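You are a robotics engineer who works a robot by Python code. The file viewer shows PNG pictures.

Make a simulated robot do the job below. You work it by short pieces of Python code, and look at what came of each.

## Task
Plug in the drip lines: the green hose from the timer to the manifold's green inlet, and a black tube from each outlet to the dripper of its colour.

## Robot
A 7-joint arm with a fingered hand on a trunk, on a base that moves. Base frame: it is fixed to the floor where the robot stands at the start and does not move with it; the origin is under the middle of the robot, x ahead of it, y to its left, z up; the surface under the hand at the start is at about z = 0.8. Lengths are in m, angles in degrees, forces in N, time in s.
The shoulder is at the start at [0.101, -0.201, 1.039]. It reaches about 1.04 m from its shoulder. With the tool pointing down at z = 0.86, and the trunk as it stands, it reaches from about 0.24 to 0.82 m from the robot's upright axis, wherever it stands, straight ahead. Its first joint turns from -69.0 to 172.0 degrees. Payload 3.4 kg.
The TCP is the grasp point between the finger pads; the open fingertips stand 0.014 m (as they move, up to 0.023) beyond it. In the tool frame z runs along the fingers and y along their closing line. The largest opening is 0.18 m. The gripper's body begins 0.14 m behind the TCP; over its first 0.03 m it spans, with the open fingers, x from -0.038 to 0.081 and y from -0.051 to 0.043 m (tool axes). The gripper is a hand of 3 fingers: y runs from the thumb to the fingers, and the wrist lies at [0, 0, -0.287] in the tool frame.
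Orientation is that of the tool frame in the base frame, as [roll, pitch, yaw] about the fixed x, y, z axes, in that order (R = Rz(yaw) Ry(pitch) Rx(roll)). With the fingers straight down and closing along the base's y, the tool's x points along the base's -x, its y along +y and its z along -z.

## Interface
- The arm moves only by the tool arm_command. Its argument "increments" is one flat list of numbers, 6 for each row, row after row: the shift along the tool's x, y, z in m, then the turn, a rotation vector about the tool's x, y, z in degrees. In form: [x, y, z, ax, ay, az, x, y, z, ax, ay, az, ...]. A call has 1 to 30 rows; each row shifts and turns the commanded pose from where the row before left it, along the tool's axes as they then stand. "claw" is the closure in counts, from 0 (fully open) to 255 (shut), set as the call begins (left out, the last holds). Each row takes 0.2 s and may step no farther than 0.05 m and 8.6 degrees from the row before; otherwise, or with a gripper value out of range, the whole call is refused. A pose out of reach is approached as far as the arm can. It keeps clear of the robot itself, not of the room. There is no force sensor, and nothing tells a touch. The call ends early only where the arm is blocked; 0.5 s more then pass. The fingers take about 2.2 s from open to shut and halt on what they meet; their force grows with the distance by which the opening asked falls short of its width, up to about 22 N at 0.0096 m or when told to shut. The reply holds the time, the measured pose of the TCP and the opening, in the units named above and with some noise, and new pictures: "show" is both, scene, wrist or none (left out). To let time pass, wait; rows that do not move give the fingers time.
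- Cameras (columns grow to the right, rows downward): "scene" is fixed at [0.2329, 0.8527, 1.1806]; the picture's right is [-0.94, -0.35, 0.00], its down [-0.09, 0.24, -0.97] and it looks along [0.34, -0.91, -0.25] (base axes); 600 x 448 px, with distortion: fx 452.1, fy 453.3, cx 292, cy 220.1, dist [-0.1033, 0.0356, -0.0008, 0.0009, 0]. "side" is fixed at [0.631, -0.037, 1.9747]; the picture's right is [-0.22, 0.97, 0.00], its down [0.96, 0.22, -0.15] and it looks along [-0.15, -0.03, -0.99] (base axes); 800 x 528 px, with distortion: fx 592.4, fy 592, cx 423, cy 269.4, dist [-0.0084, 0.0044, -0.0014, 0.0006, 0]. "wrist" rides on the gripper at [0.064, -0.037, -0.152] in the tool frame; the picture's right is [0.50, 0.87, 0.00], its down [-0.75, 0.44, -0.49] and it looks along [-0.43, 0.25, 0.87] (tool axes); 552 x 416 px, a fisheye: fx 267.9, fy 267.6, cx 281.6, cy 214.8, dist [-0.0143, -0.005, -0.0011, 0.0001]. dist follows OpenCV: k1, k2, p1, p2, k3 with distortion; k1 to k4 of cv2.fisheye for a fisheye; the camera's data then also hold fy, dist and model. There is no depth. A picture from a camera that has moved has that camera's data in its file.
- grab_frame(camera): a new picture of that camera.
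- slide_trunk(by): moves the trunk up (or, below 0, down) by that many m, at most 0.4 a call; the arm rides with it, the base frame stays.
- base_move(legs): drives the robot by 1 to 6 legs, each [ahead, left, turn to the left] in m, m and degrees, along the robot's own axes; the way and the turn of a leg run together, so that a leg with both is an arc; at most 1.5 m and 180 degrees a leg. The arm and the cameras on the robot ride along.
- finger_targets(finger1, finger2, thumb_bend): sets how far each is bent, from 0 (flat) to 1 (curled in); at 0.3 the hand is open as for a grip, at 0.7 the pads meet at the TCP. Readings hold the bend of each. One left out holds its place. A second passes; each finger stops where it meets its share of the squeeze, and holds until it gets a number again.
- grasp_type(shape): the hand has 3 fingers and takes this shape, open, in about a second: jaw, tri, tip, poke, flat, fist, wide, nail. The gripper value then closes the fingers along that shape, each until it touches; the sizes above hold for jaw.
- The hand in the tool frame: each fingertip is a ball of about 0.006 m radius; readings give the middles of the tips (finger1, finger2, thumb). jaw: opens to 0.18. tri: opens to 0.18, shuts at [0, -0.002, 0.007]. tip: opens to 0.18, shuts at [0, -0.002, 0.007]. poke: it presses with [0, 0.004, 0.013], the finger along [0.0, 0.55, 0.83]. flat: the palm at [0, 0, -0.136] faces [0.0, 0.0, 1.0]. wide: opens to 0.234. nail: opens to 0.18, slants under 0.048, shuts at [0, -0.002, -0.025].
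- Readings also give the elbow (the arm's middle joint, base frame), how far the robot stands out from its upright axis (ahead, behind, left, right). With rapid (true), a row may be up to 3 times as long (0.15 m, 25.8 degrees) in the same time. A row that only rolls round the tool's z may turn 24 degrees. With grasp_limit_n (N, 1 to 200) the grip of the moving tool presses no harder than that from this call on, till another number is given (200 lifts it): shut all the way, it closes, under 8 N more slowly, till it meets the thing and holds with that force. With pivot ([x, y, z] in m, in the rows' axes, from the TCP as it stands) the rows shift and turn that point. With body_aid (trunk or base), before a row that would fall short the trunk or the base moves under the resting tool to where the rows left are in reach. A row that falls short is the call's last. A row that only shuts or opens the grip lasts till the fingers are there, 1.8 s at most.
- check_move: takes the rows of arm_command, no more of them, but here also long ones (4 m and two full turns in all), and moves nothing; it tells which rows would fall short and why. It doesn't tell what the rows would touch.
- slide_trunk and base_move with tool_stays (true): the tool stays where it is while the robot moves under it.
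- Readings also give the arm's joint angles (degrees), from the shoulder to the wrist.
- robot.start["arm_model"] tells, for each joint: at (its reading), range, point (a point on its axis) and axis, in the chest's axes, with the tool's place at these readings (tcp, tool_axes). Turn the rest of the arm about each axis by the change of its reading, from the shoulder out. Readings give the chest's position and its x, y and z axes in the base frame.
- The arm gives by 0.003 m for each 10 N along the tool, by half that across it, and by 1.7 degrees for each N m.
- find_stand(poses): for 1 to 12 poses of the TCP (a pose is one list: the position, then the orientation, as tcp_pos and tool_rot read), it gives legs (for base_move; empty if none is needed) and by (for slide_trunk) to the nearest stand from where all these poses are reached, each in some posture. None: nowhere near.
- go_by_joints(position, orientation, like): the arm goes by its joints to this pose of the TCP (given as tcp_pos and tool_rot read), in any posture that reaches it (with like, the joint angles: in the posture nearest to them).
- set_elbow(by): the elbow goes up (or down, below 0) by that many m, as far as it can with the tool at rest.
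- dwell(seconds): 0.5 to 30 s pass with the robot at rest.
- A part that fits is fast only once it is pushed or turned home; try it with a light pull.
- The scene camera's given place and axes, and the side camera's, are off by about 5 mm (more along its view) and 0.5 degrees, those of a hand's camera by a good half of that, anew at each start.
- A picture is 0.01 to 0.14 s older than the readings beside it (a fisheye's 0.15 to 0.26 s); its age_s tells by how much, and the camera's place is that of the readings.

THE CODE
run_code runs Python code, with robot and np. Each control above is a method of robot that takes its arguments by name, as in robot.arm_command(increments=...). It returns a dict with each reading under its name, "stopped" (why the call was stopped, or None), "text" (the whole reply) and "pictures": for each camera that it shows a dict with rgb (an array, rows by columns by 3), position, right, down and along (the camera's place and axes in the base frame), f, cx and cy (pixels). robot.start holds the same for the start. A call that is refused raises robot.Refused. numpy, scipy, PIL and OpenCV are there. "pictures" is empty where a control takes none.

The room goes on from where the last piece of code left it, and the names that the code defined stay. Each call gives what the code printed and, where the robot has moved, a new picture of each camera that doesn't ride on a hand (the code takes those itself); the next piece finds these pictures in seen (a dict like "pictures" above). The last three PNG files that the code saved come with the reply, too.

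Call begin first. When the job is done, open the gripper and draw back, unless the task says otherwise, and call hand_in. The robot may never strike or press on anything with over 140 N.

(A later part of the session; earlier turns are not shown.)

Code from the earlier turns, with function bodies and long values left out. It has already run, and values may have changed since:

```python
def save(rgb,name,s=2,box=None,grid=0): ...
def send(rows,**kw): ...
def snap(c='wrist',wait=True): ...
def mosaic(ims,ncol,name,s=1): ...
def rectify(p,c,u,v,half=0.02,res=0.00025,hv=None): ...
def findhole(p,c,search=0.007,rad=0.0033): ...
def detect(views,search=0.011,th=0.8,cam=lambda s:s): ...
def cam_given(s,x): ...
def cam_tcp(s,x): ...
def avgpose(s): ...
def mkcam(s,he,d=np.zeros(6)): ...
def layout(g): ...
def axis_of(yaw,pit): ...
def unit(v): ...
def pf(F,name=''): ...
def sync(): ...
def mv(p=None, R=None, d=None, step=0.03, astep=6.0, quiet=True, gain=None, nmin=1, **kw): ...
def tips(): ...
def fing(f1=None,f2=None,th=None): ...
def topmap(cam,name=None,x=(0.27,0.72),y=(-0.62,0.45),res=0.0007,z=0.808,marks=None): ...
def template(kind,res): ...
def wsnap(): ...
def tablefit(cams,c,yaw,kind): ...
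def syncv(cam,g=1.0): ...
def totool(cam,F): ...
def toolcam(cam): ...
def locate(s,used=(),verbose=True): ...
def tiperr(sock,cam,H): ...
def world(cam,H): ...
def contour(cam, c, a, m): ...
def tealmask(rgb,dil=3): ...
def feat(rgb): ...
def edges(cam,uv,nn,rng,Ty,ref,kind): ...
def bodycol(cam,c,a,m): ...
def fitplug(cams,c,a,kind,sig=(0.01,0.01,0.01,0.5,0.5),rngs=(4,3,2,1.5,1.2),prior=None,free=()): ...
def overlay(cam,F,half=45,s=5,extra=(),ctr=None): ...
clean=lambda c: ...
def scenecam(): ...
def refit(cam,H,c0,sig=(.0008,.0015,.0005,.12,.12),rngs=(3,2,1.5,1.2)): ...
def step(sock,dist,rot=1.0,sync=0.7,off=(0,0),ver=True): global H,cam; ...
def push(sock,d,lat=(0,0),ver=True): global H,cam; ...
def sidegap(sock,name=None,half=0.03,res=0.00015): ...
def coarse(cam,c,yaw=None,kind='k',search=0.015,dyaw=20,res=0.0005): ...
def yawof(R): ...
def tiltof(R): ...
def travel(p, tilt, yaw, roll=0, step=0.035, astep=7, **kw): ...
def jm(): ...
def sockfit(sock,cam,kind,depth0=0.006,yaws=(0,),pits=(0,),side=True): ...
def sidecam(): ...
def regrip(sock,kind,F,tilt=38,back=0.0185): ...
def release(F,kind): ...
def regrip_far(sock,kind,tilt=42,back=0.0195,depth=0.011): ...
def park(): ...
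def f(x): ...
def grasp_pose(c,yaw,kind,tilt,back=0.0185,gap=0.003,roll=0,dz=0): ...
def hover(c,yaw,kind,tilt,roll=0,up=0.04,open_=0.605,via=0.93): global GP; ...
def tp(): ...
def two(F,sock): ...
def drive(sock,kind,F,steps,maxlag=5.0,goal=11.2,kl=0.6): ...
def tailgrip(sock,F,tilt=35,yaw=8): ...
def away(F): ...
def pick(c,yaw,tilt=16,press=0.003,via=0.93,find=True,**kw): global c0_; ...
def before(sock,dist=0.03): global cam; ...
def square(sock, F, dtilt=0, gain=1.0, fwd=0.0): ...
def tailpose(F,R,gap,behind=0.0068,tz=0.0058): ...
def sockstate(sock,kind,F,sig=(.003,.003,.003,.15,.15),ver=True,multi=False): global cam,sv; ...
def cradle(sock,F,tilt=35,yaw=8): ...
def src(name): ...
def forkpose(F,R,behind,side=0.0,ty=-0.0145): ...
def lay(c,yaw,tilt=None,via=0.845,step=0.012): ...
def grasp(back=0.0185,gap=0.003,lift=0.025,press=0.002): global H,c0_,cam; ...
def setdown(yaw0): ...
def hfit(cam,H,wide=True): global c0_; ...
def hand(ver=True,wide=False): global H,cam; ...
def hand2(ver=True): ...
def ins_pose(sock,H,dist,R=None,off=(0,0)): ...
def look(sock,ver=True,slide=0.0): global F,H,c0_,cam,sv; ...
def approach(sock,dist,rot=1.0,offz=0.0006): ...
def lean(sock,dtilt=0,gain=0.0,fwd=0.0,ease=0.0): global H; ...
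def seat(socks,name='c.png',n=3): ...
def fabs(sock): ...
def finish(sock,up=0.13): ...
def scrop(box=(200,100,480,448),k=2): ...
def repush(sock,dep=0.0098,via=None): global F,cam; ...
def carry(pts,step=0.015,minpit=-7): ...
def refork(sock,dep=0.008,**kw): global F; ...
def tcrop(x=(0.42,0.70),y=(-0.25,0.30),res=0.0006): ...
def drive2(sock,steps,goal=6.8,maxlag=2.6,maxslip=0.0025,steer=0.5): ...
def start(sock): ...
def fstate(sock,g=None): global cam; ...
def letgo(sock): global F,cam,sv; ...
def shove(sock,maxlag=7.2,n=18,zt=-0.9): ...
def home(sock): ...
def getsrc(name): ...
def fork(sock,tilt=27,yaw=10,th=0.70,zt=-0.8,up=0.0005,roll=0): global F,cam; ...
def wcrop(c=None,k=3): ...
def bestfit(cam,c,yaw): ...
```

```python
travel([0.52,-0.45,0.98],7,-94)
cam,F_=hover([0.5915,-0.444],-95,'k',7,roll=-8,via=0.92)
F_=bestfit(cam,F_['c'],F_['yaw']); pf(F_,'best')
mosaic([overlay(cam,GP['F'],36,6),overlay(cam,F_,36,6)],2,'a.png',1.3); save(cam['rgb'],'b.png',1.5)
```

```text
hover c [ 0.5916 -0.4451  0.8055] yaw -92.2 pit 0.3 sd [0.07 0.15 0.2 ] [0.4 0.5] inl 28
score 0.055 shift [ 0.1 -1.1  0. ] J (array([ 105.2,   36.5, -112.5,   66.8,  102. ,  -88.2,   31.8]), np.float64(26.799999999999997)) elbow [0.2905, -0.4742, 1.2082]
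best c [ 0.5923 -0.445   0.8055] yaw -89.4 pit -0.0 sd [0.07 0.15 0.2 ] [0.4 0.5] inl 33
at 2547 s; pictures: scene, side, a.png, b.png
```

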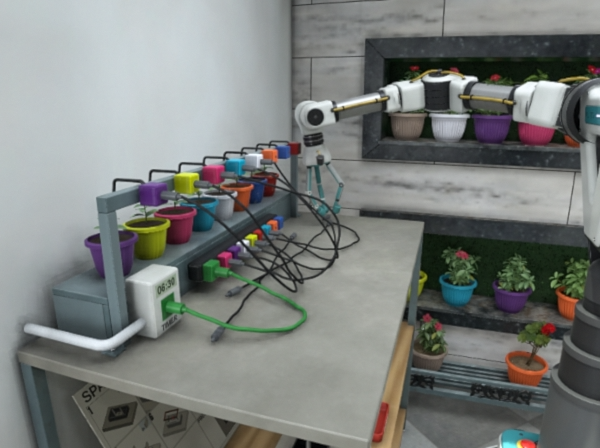

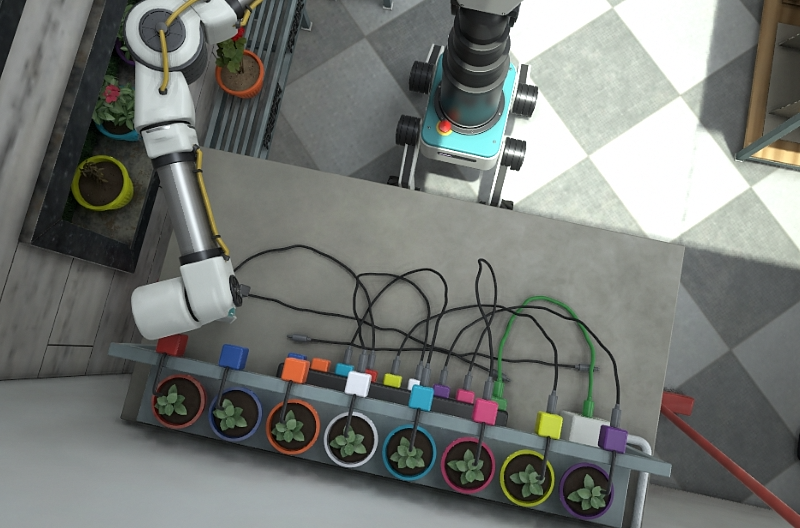

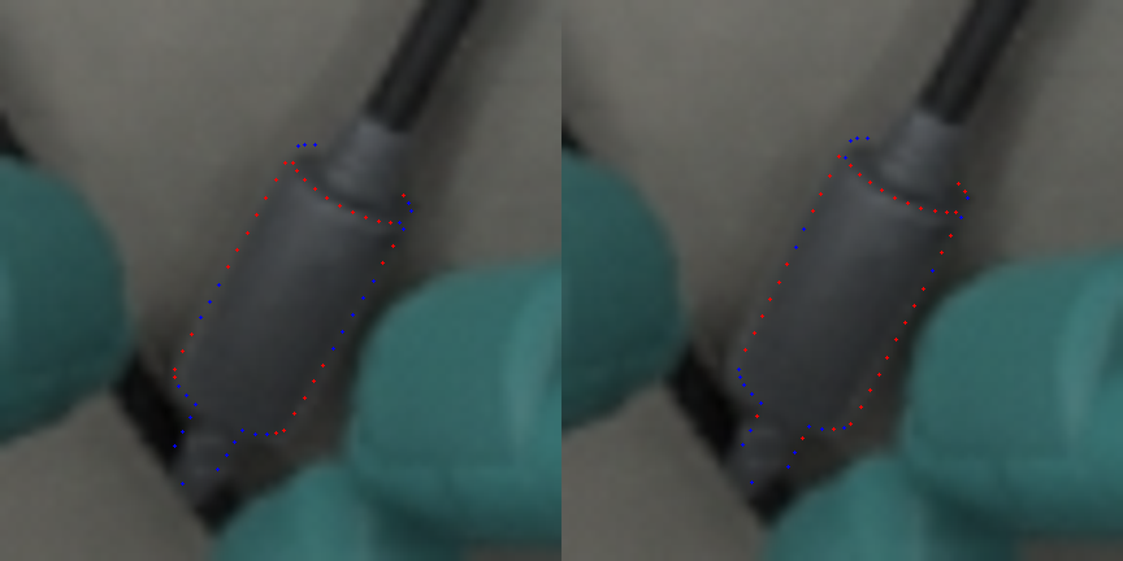

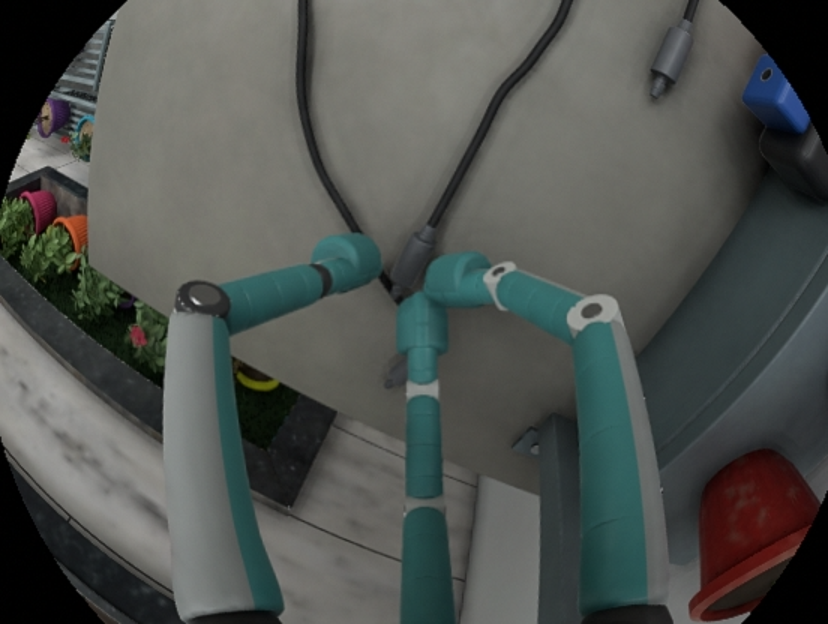

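```python
GP['F']=F_; GP['cam']=cam; GP['roll']=-5
ims=grasp(back=0.0182,press=0.003)
mosaic(ims,3,'a.png'); print(tips())
```

```text
down lag [ 0.  -0.5 -1.2]
in tool [ -4.6 -12.4  11.5] [-0.995  0.013  0.101] inl 28 tips [5.6, 3.4, 8.0, -3.7, 1.1, 6.1, 0.3, -28.1, 7.3]
press lag [1.2 0.2 0.2] [4.7, 2.7, 6.0, -4.8, 1.2, 6.4, 0.3, -28.1, 7.3]
closed lag [ 0.6 -0.7  2.6] [7.2, 2.9, 6.7, -3.0, 1.2, 5.1, -0.2, -19.6, 10.3]
closed c [-0.0043 -0.0093  0.0098] yaw 174.1 pit 3.1 sd [0.45 0.19 0.89] [0.5 0.7] inl 22
lag [ 0.6 -0.7  2.6] tips [7.2, 2.9, 6.7, -3.0, 1.2, 5.1, -0.2, -19.6, 10.3]
H [-4.3 -8.9 10. ] 177.9 3.3 inl 20 [8.2, 3.6, 6.9, -2.8, 0.8, 6.6, -0.2, -19.6, 10.3] Jm 31
[[ 0.0082  0.0036  0.0069]
 [-0.0028  0.0008  0.0066]
 [-0.0002 -0.0196  0.0103]]
at 2560 s; pictures: scene, side, a.png
```

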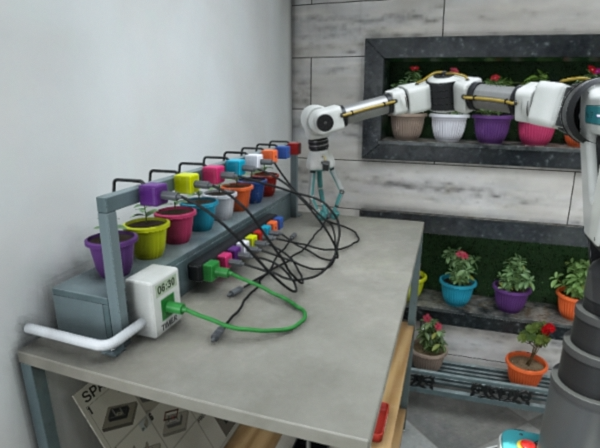

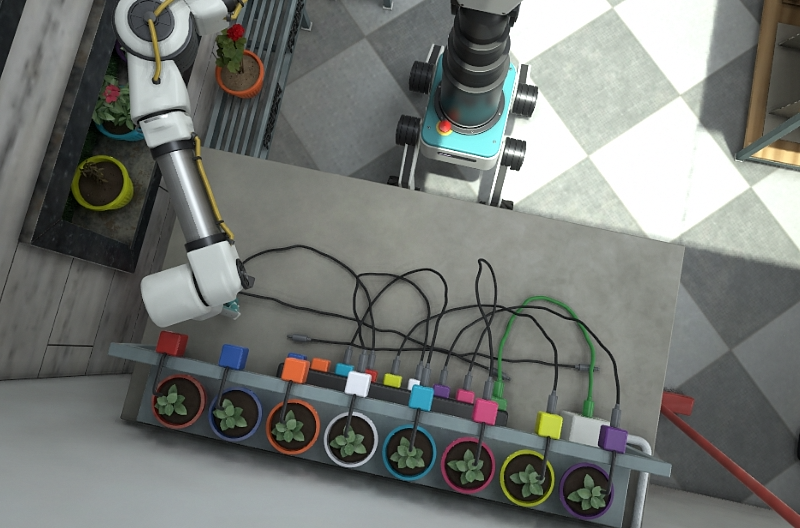

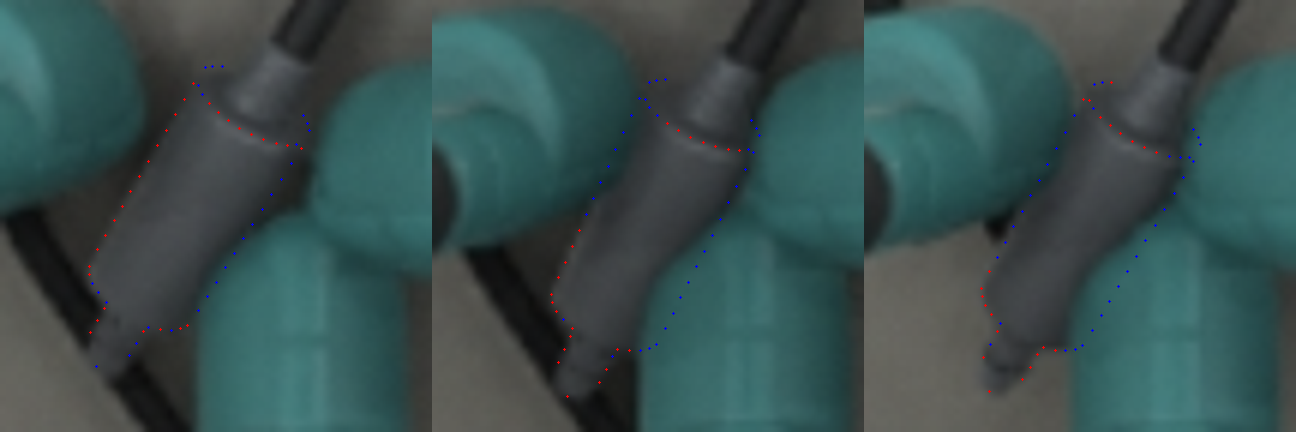

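```python
ims=[]
for y in (-0.49,-0.535,-0.58,-0.625):
    travel([0.595,y,0.85],7,-88,step=0.01); hand(); ims.append(tcrop(x=(0.48,0.70),y=(-0.32,0.32),res=0.0007))
mosaic(ims,2,'b.png')
```

```text
H [-4.5 -8.6 10.2] 177.8 3.2 inl 21 [8.2, 3.6, 6.9, -2.8, 0.8, 6.6, -0.2, -19.6, 10.3] Jm 33
H [-4.6 -8.3 10.2] 179.9 3.4 inl 20 [8.2, 3.6, 6.9, -2.8, 0.8, 6.6, -0.2, -19.6, 10.3] Jm 32
H [-4.4 -8.8 10.2] 179.1 2.5 inl 23 [8.2, 3.6, 6.9, -2.8, 0.8, 6.6, -0.2, -19.6, 10.3] Jm 33
H [-4.3 -9.2 10.1] 177.8 2.2 inl 21 [8.2, 3.6, 6.9, -2.8, 0.8, 6.6, -0.2, -19.6, 10.3] Jm 34
at 2571 s; pictures: scene, side, b.png
```

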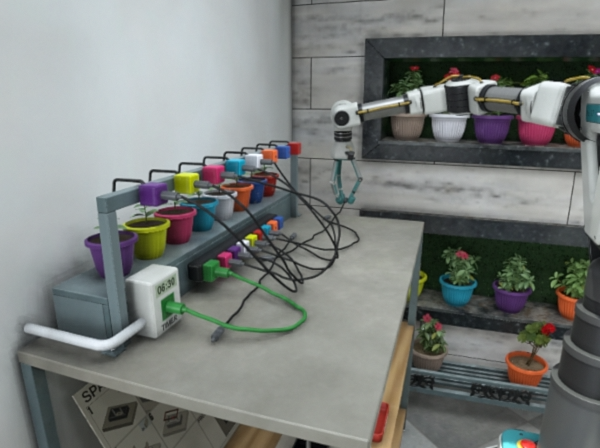

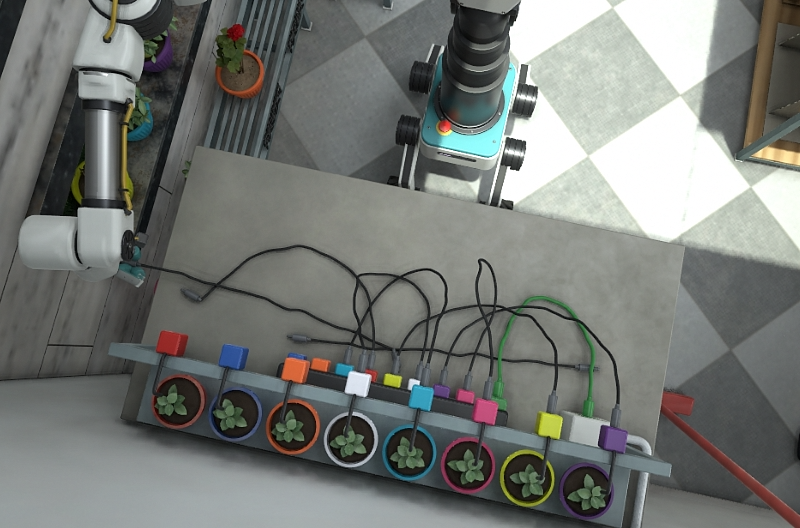

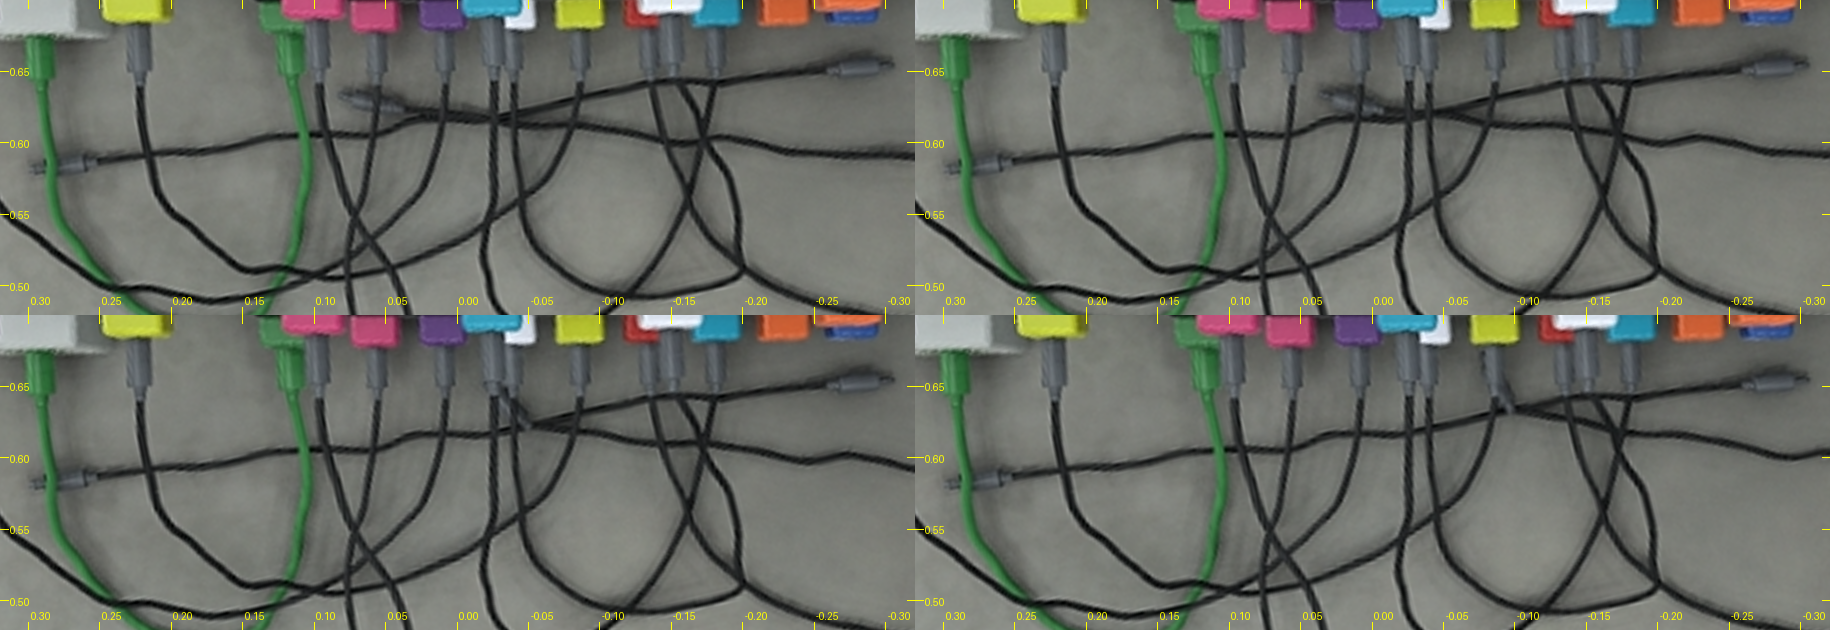

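```python
ims=[]
for p,t,yw in (([0.56,-0.68,0.87],7,-86),([0.52,-0.68,0.99],12,-80),([0.50,-0.668,1.06],16,-77),([0.50,-0.655,1.12],21,-72)):
    travel(p,t,yw,step=0.01); hand(); ims.append(tcrop(x=(0.45,0.70),y=(-0.5,0.05),res=0.0007))
mosaic(ims,2,'b.png')
```

```text
H [-4.5 -9.1 10.4] 178.2 2.0 inl 21 [8.2, 3.6, 6.9, -2.8, 0.8, 6.6, -0.2, -19.6, 10.3] Jm 32
H [-4.6 -9.2 10.3] 179.0 0.3 inl 22 [8.2, 3.6, 6.9, -2.8, 0.8, 6.6, -0.2, -19.6, 10.3] Jm 21
H [-4.5 -9.1 10.3] 179.7 -0.4 inl 24 [8.2, 3.6, 6.9, -2.8, 0.8, 6.6, -0.2, -19.6, 10.3] Jm 14
H [-4.8 -9.1 10.7] 179.5 -0.6 inl 24 [8.2, 3.6, 6.9, -2.8, 0.8, 6.6, -0.2, -19.6, 10.3] Jm 10
at 2586 s; pictures: scene, side, b.png
```

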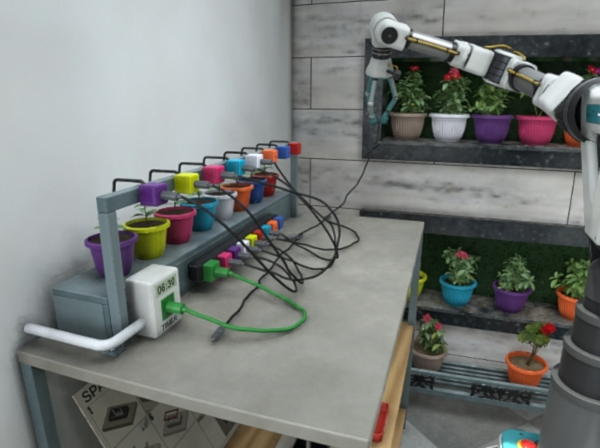

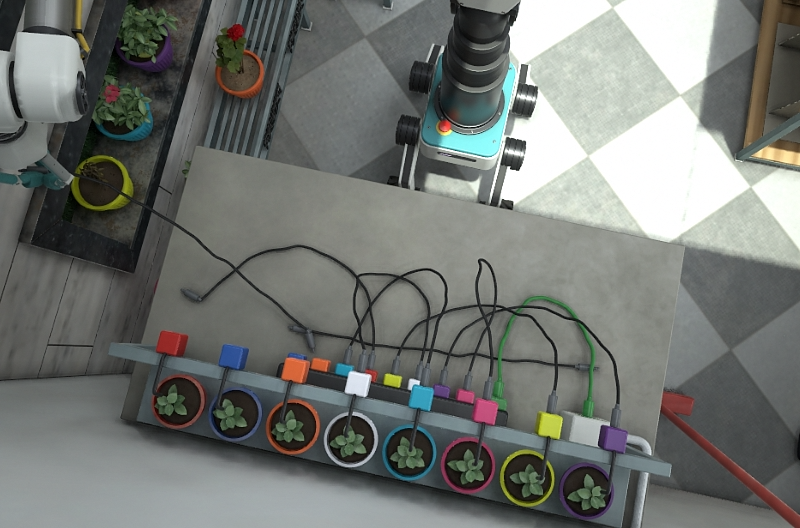

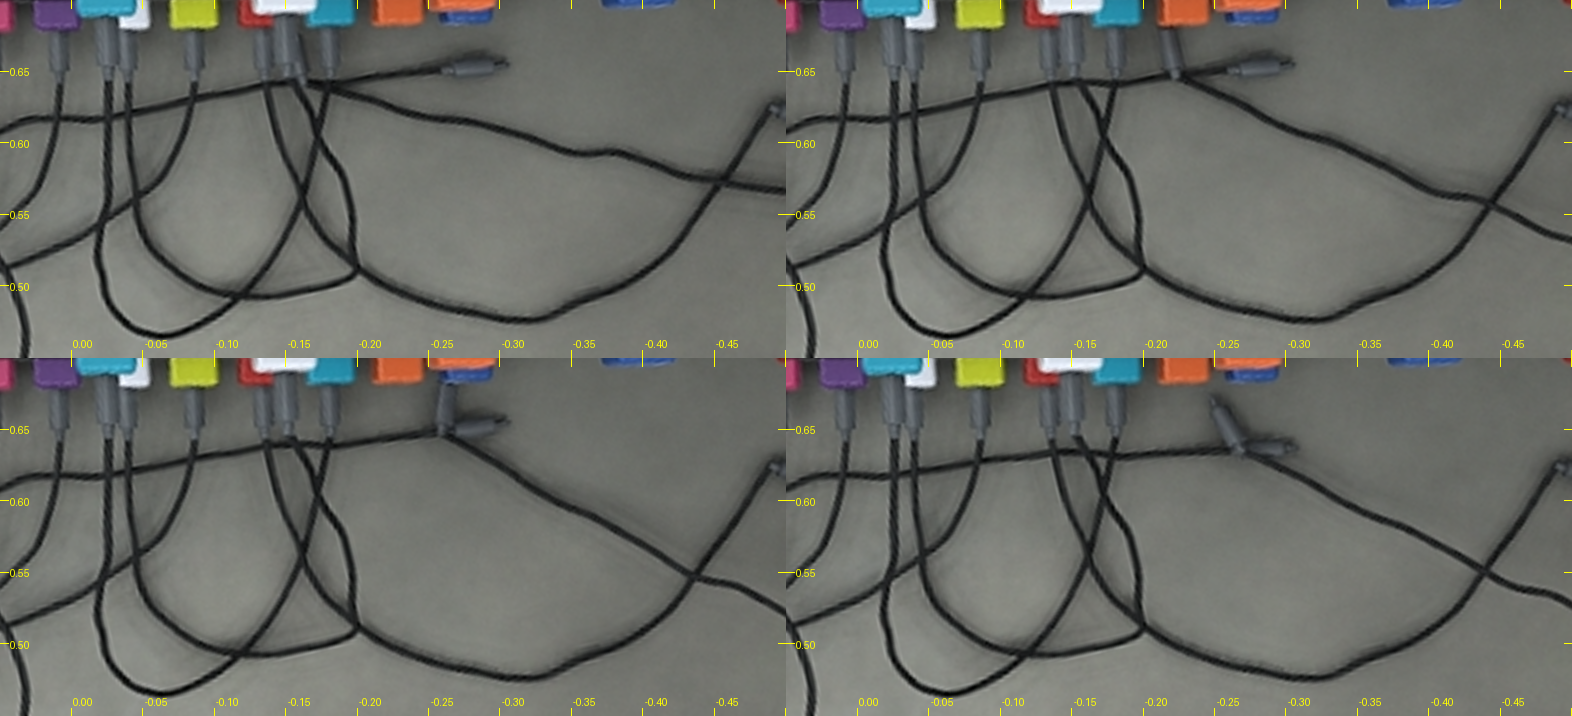

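```python
ims=[]
for p,t,yw in (([0.47,-0.61,1.18],27,-60),([0.47,-0.55,1.28],35,-45),([0.49,-0.52,1.39],44,-25)):
    travel(p,t,yw,step=0.012); hand(); ims.append(tcrop(x=(0.35,0.70),y=(-0.6,-0.1),res=0.0008))
mosaic(ims,3,'b.png')
```

```text
H [-5.  -9.2 10.9] 182.4 -4.9 inl 26 [8.2, 3.6, 6.9, -2.8, 0.8, 6.6, -0.2, -19.6, 10.3] Jm 5
H [-5.  -9.3 10.7] 183.9 -7.3 inl 27 [8.2, 3.6, 6.9, -2.8, 0.8, 6.6, -0.2, -19.6, 10.3] Jm 3
H [-5.  -9.3 10.8] 183.9 -8.6 inl 28 [8.2, 3.6, 6.9, -2.8, 0.8, 6.6, -0.2, -19.6, 10.3] Jm 10
at 2600 s; pictures: scene, side, b.png
```

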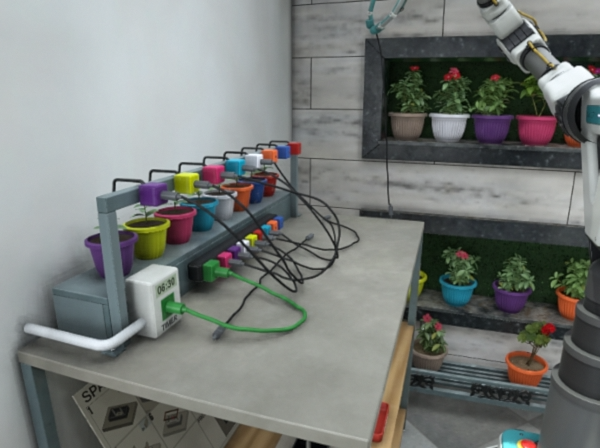

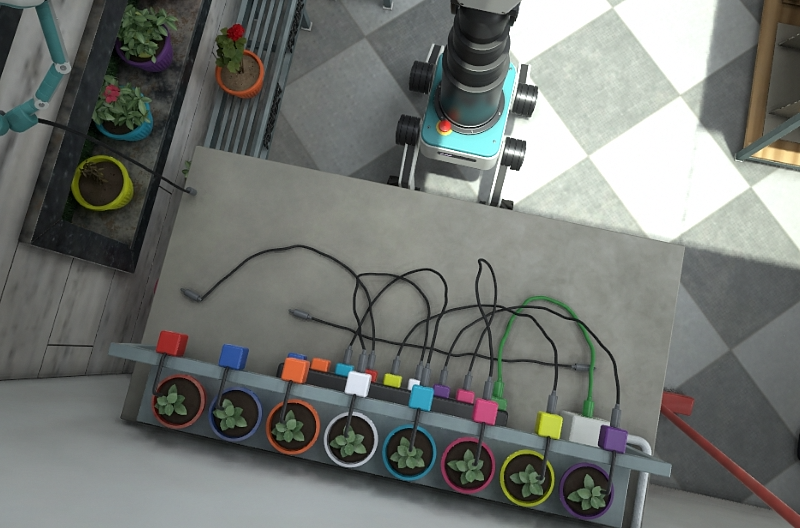

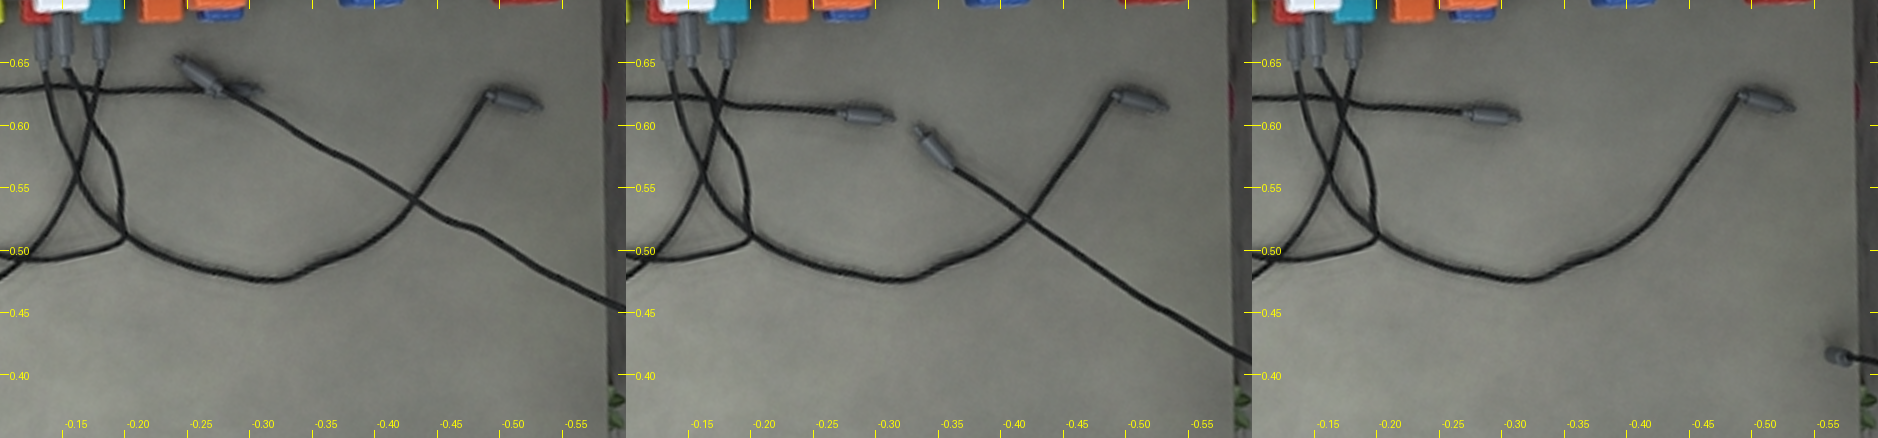

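```python
travel([0.50,-0.47,1.39],44,5,step=0.012); hand(); robot.dwell(seconds=1.5)
mosaic([tcrop(x=(0.30,0.70),y=(-0.62,-0.1),res=0.0008)],1,'b.png'); save(scrop((250,100,480,300),3),'a.png',1)
```

```text
H [-5.  -9.3 10.9] 183.9 -8.8 inl 26 [8.2, 3.6, 6.9, -2.8, 0.8, 6.6, -0.2, -19.6, 10.3] Jm 19
at 2610 s; pictures: scene, side, b.png, a.png
```

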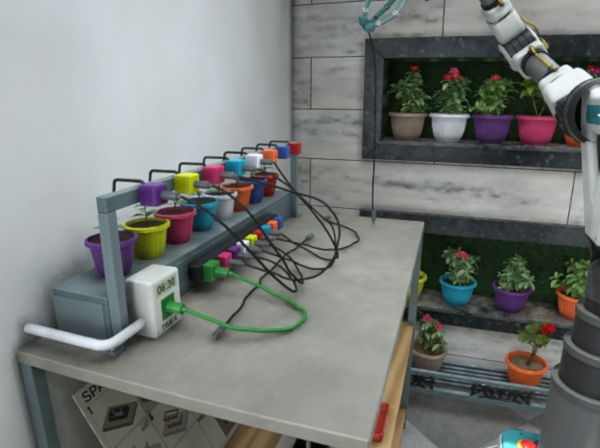

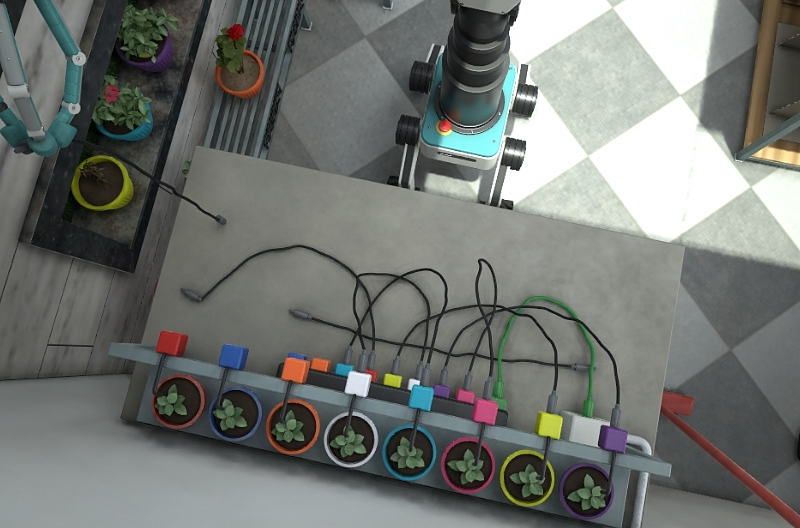

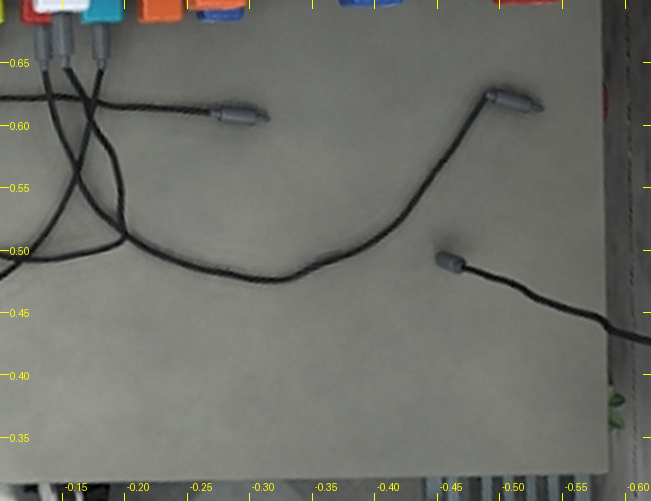

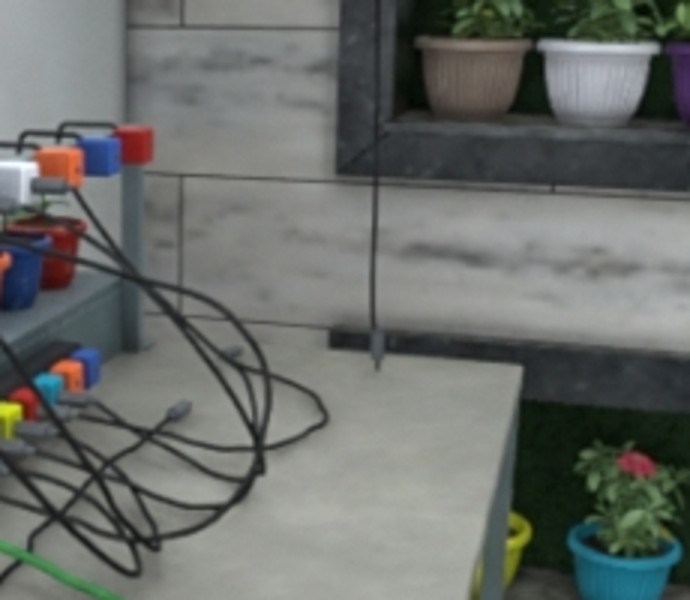

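```python
travel([0.452,-0.47,1.388],44,12,step=0.004); robot.dwell(seconds=3); ims=[tcrop(x=(0.30,0.70),y=(-0.62,-0.1),res=0.0009)]
travel([0.452,-0.465,1.372],44,14,step=0.004); robot.dwell(seconds=1); ims.append(tcrop(x=(0.30,0.70),y=(-0.62,-0.1),res=0.0009))
travel([0.46,-0.40,1.345],42,22,step=0.008); hand(); ims.append(tcrop(x=(0.30,0.70),y=(-0.62,-0.1),res=0.0009))
mosaic(ims,3,'b.png'); save(scrop((250,100,480,300),3),'a.png',1)
```

```text
H [-5.1 -9.3 11. ] 183.9 -8.8 inl 27 [8.2, 3.6, 6.9, -2.8, 0.8, 6.6, -0.2, -19.6, 10.3] Jm 22
at 2626 s; pictures: scene, side, b.png, a.png
```

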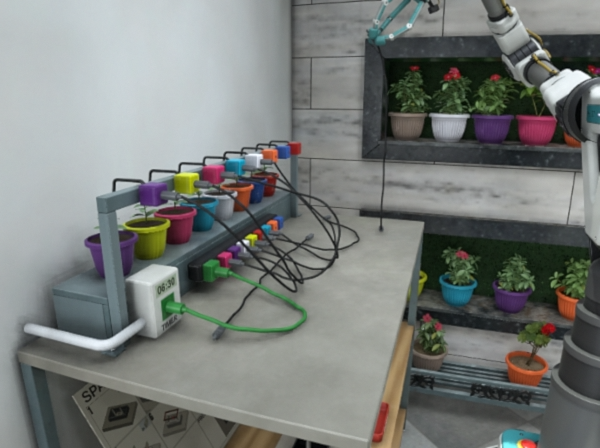

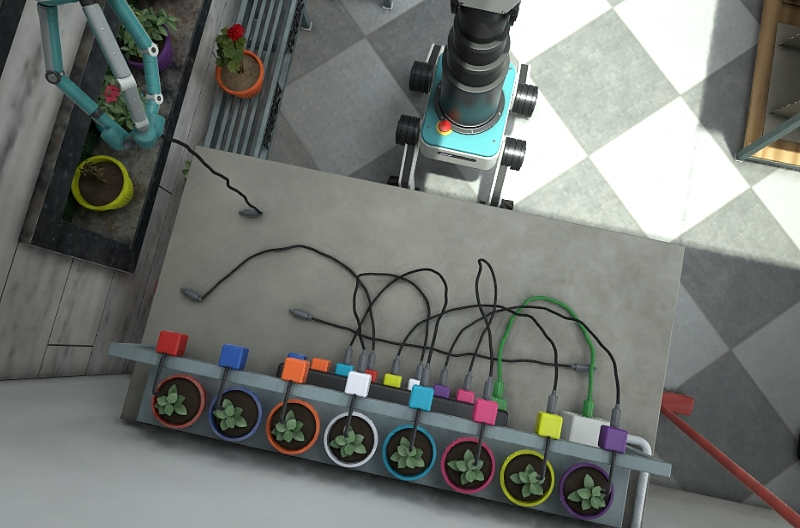

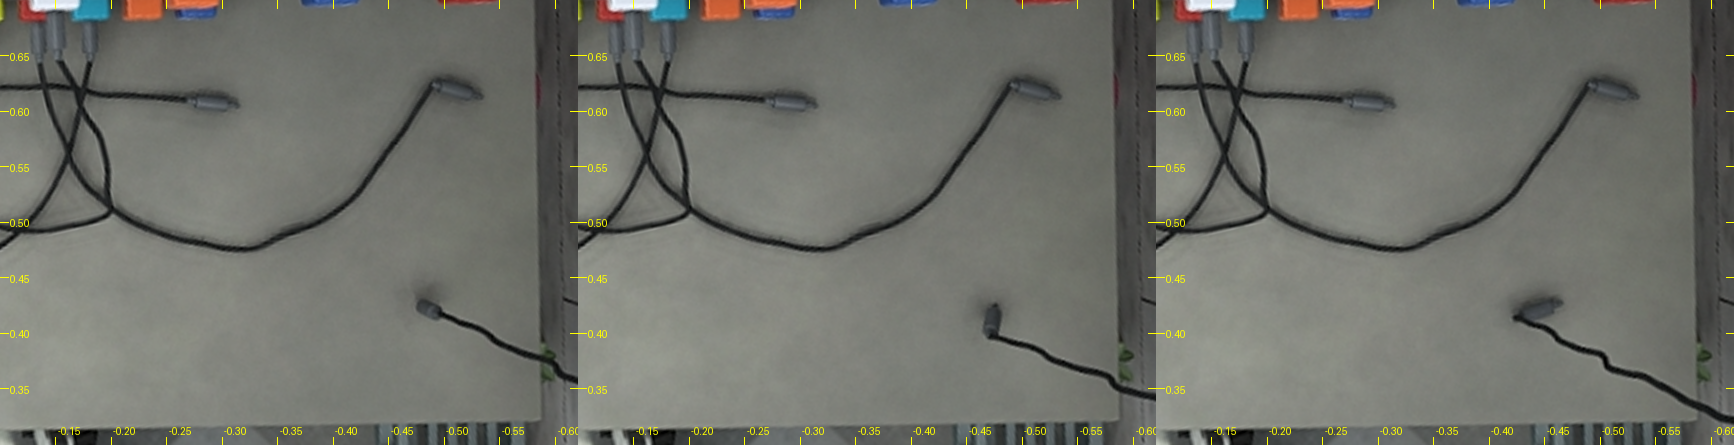

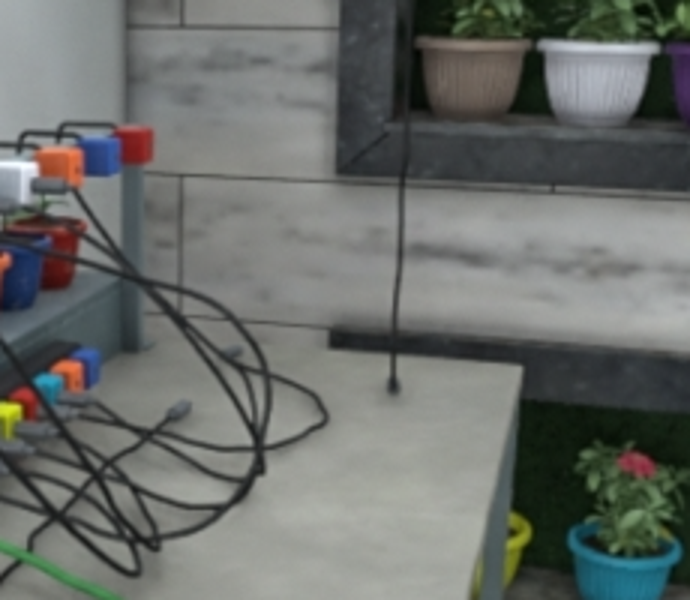

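```python
ims=[]
for p,t,yw in (([0.45,-0.29,1.27],36,45),([0.455,-0.22,1.18],30,52),([0.50,-0.23,1.08],22,38),([0.55,-0.25,0.985],14,22)):
    travel(p,t,yw,step=0.012); hand(); ims.append(scrop((250,100,480,330),2))
mosaic(ims,4,'a.png'); mosaic([tcrop(x=(0.30,0.70),y=(-0.62,-0.0),res=0.0007)],1,'b.png')
```

```text
H [-5.1 -9.3 11.1] 184.2 -8.1 inl 23 [8.2, 3.6, 6.9, -2.8, 0.8, 6.6, -0.2, -19.6, 10.3] Jm 27
H [-5.2 -9.  11.4] 184.9 -8.6 inl 22 [8.2, 3.6, 6.9, -2.8, 0.8, 6.6, -0.2, -19.6, 10.3] Jm 24
H [-5.3 -9.5 11.6] 183.4 -8.9 inl 24 [8.2, 3.6, 6.9, -2.8, 0.8, 6.6, -0.2, -19.6, 10.3] Jm 24
H [-5.2 -9.5 11.1] 185.4 -9.2 inl 20 [8.2, 3.6, 6.9, -2.8, 0.8, 6.6, -0.2, -19.6, 10.3] Jm 32
at 2643 s; pictures: scene, side, a.png, b.png
```

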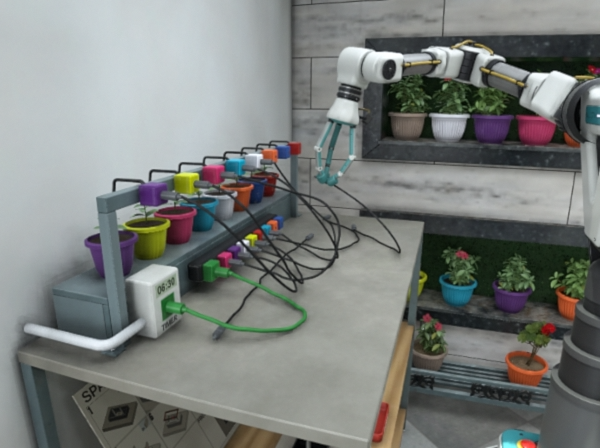

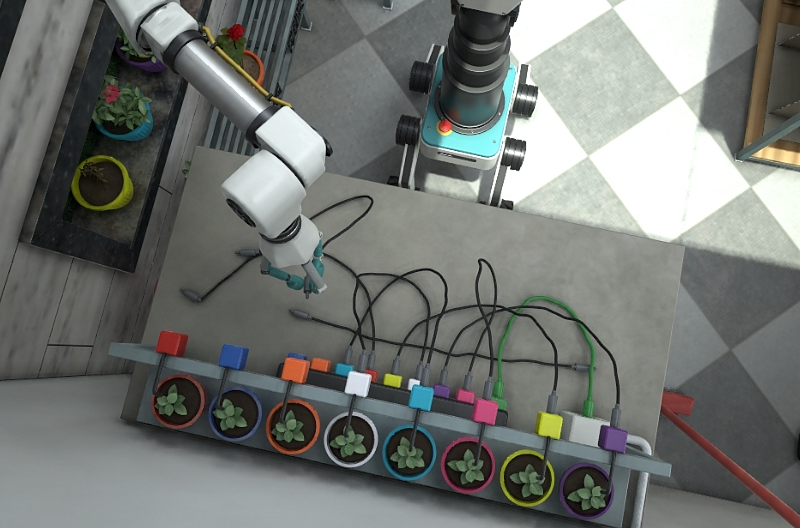

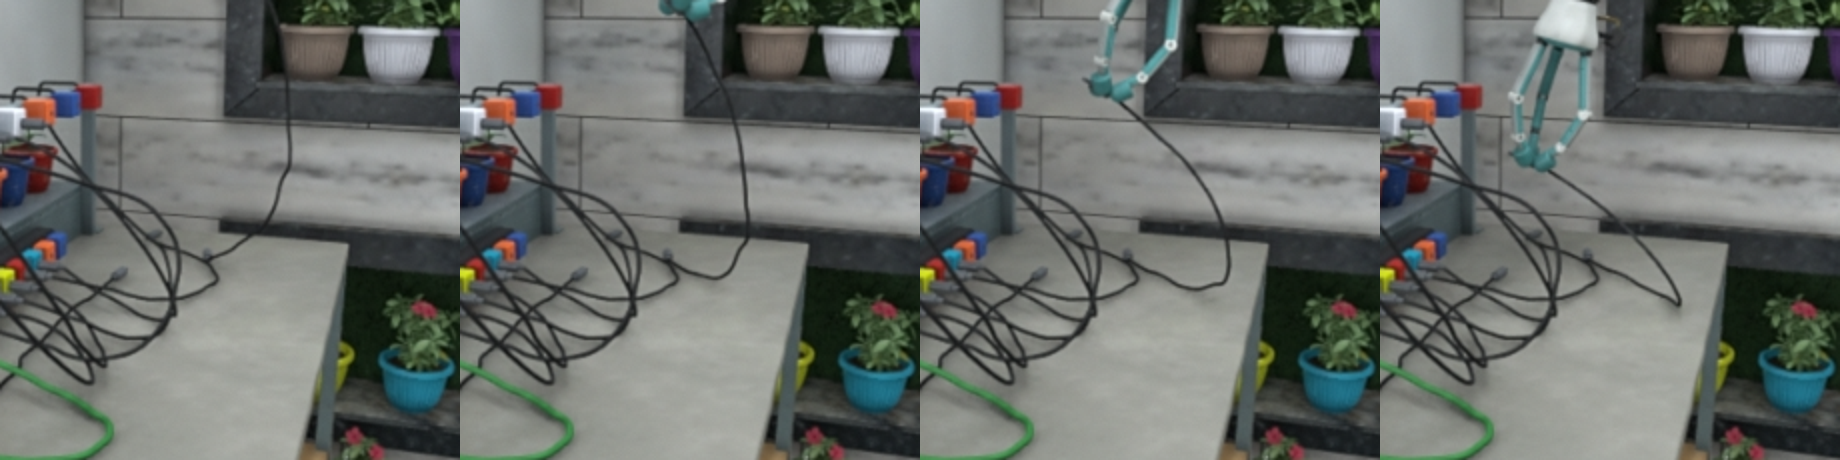

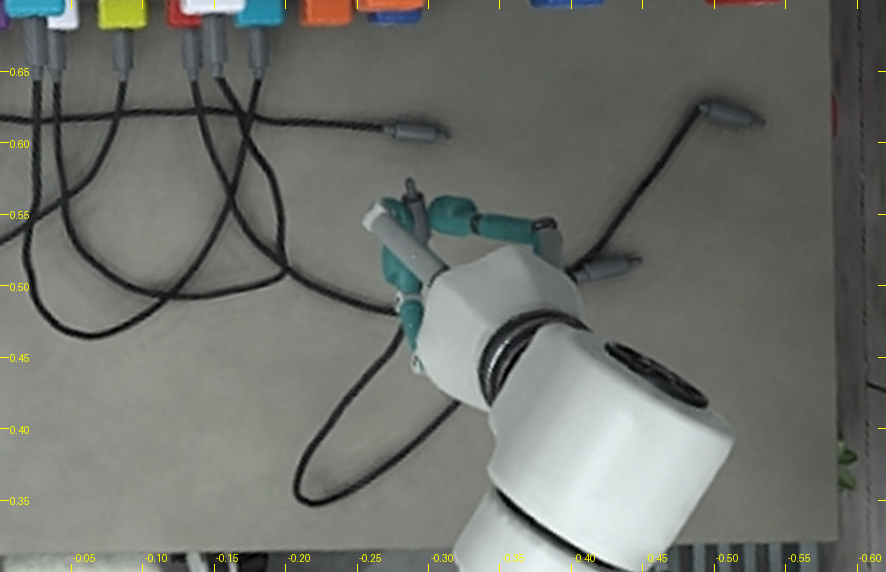

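```python
for p,t,yw in (([0.572,-0.25,0.90],6,12),([0.570,-0.25,0.84],0,8)):
    travel(p,t,yw,step=0.012); hand()
mosaic([tcrop(x=(0.28,0.70),y=(-0.62,-0.0),res=0.0007)],1,'b.png')
res_=setdown(4); print(res_)
cam=clean(wsnap()); save(cam['rgb'],'c.png',1.4)
```

```text
H [-5.2 -9.  10.4] 190.0 -9.4 inl 22 [8.2, 3.6, 6.9, -2.8, 0.8, 6.6, -0.2, -19.6, 10.3] Jm 34
H [-5.8 -9.2 11.6] 186.9 -12.4 inl 20 [8.2, 3.6, 6.9, -2.8, 0.8, 6.6, -0.2, -19.6, 10.3] Jm 32
lies 0.0656958594918251 [ 0.5695 -0.2582  0.8055] -2.0
(array([ 0.5695, -0.2582]), -2.0)
at 2656 s; pictures: scene, side, b.png, c.png
```

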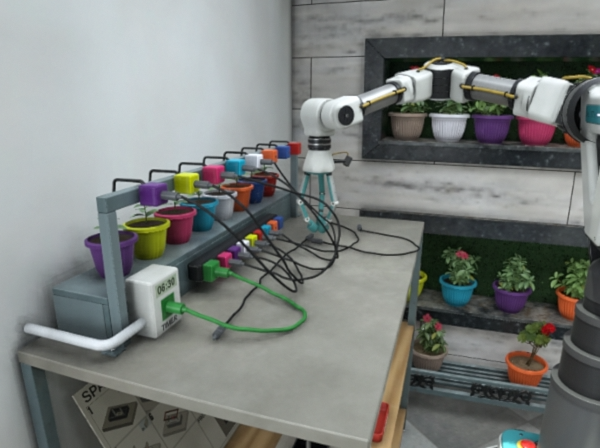

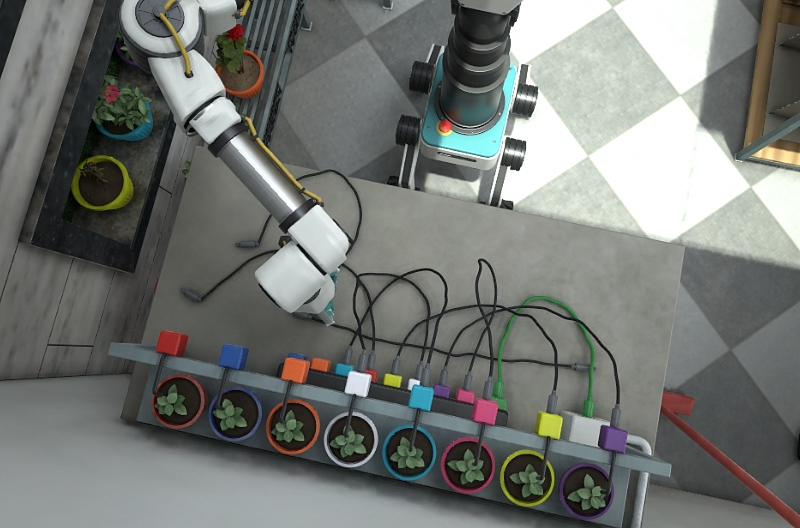

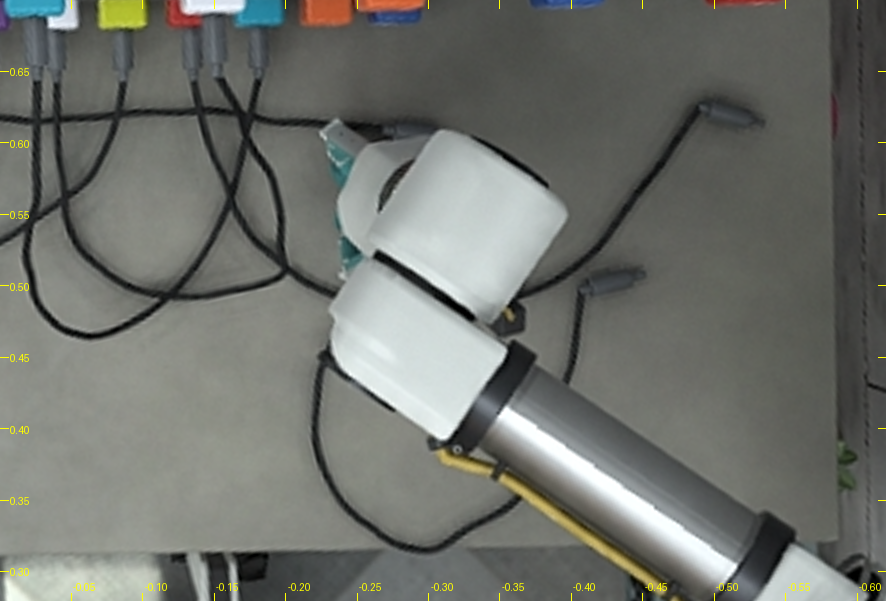

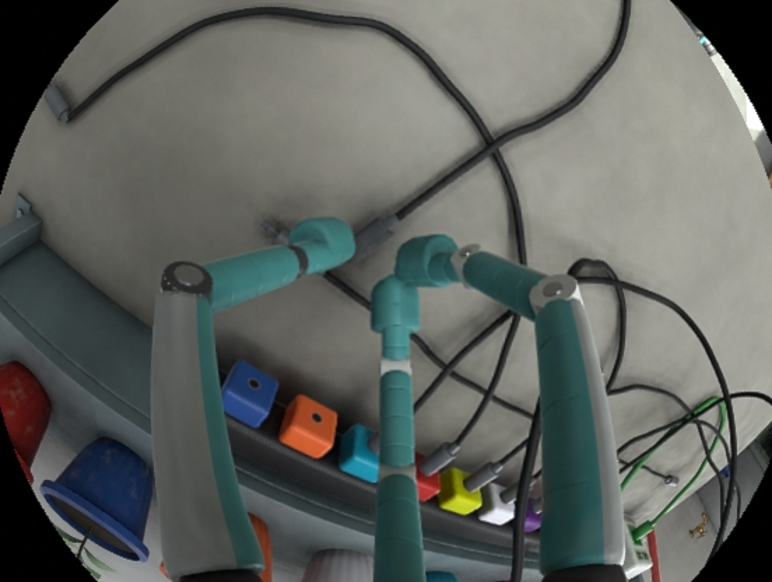

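```python
def pick2(c,yaw,tilt=7,roll=-8,via=0.87,back=0.0182,press=0.003,mininl=24):
    global cam
    cam,F0=hover(c,yaw,'k',tilt,roll=roll,via=via)
    F_=max([bestfit(cam,F0['c'],F0['yaw']),bestfit(cam,c,yaw)],key=lambda f:f['inl']); pf(F_,'best')
    i0=overlay(cam,F_,36,6)
    if F_['inl']<mininl: save(i0,'a.png',1.5); save(cam['rgb'],'b.png',1.5); raise RuntimeError('poor fit')
    GP['F']=F_
    ims=grasp(back=back,press=press); mosaic([i0]+ims,4,'a.png')
sc,c2,y2=coarse(cam,[0.5695,-0.258],-8,'k',search=0.008,dyaw=20); print(sc,c2,y2)
pick2(c2[:2],y2)
```

```text
0.0636042132973671 [ 0.57   -0.257   0.8055] -8.0
hover c [ 0.5773 -0.2611  0.8056] yaw -13.4 pit 0.7 sd [0.14 0.08 0.2 ] [0.4 0.5] inl 34
score 0.088 shift [ 7.3 -4.1  0.1] J (array([ 114.6,   31.5, -120.4,  101.1,   93.2,  -73.5,  -16.6]), np.float64(26.599999999999994)) elbow [0.292, -0.4474, 1.2551]
best c [ 0.5773 -0.261   0.8055] yaw -12.7 pit 0.5 sd [0.14 0.08 0.2 ] [0.4 0.4] inl 35
down lag [-0.6 -0.5 -0.4]
in tool [ -4.7 -11.5  13.1] [-0.994 -0.002  0.109] inl 30 tips [6.2, 3.5, 7.3, -4.2, 1.9, 6.2, -0.2, -29.3, 7.5]
press lag [0.6 0.6 0.4] [3.0, 1.8, 6.6, -6.0, 2.1, 5.8, -0.2, -29.3, 7.5]
closed lag [-0.2 -0.2  1.5] [4.8, 3.5, 6.2, -5.0, 4.5, 5.9, 0.3, -17.8, 8.4]
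closed c [-0.0052 -0.007   0.0109] yaw -180.0 pit 3.0 sd [0.43 0.19 0.86] [0.6 0.7] inl 21
lag [-0.2 -0.2  1.5] tips [4.8, 3.5, 6.2, -5.0, 4.5, 5.9, 0.3, -17.8, 8.4]
H [-4.4 -6.5 11. ] 179.4 3.1 inl 21 [5.9, 4.1, 5.9, -4.5, 3.8, 5.3, 0.2, -17.6, 9.8] Jm 26
at 2675 s; pictures: scene, side, a.png
```

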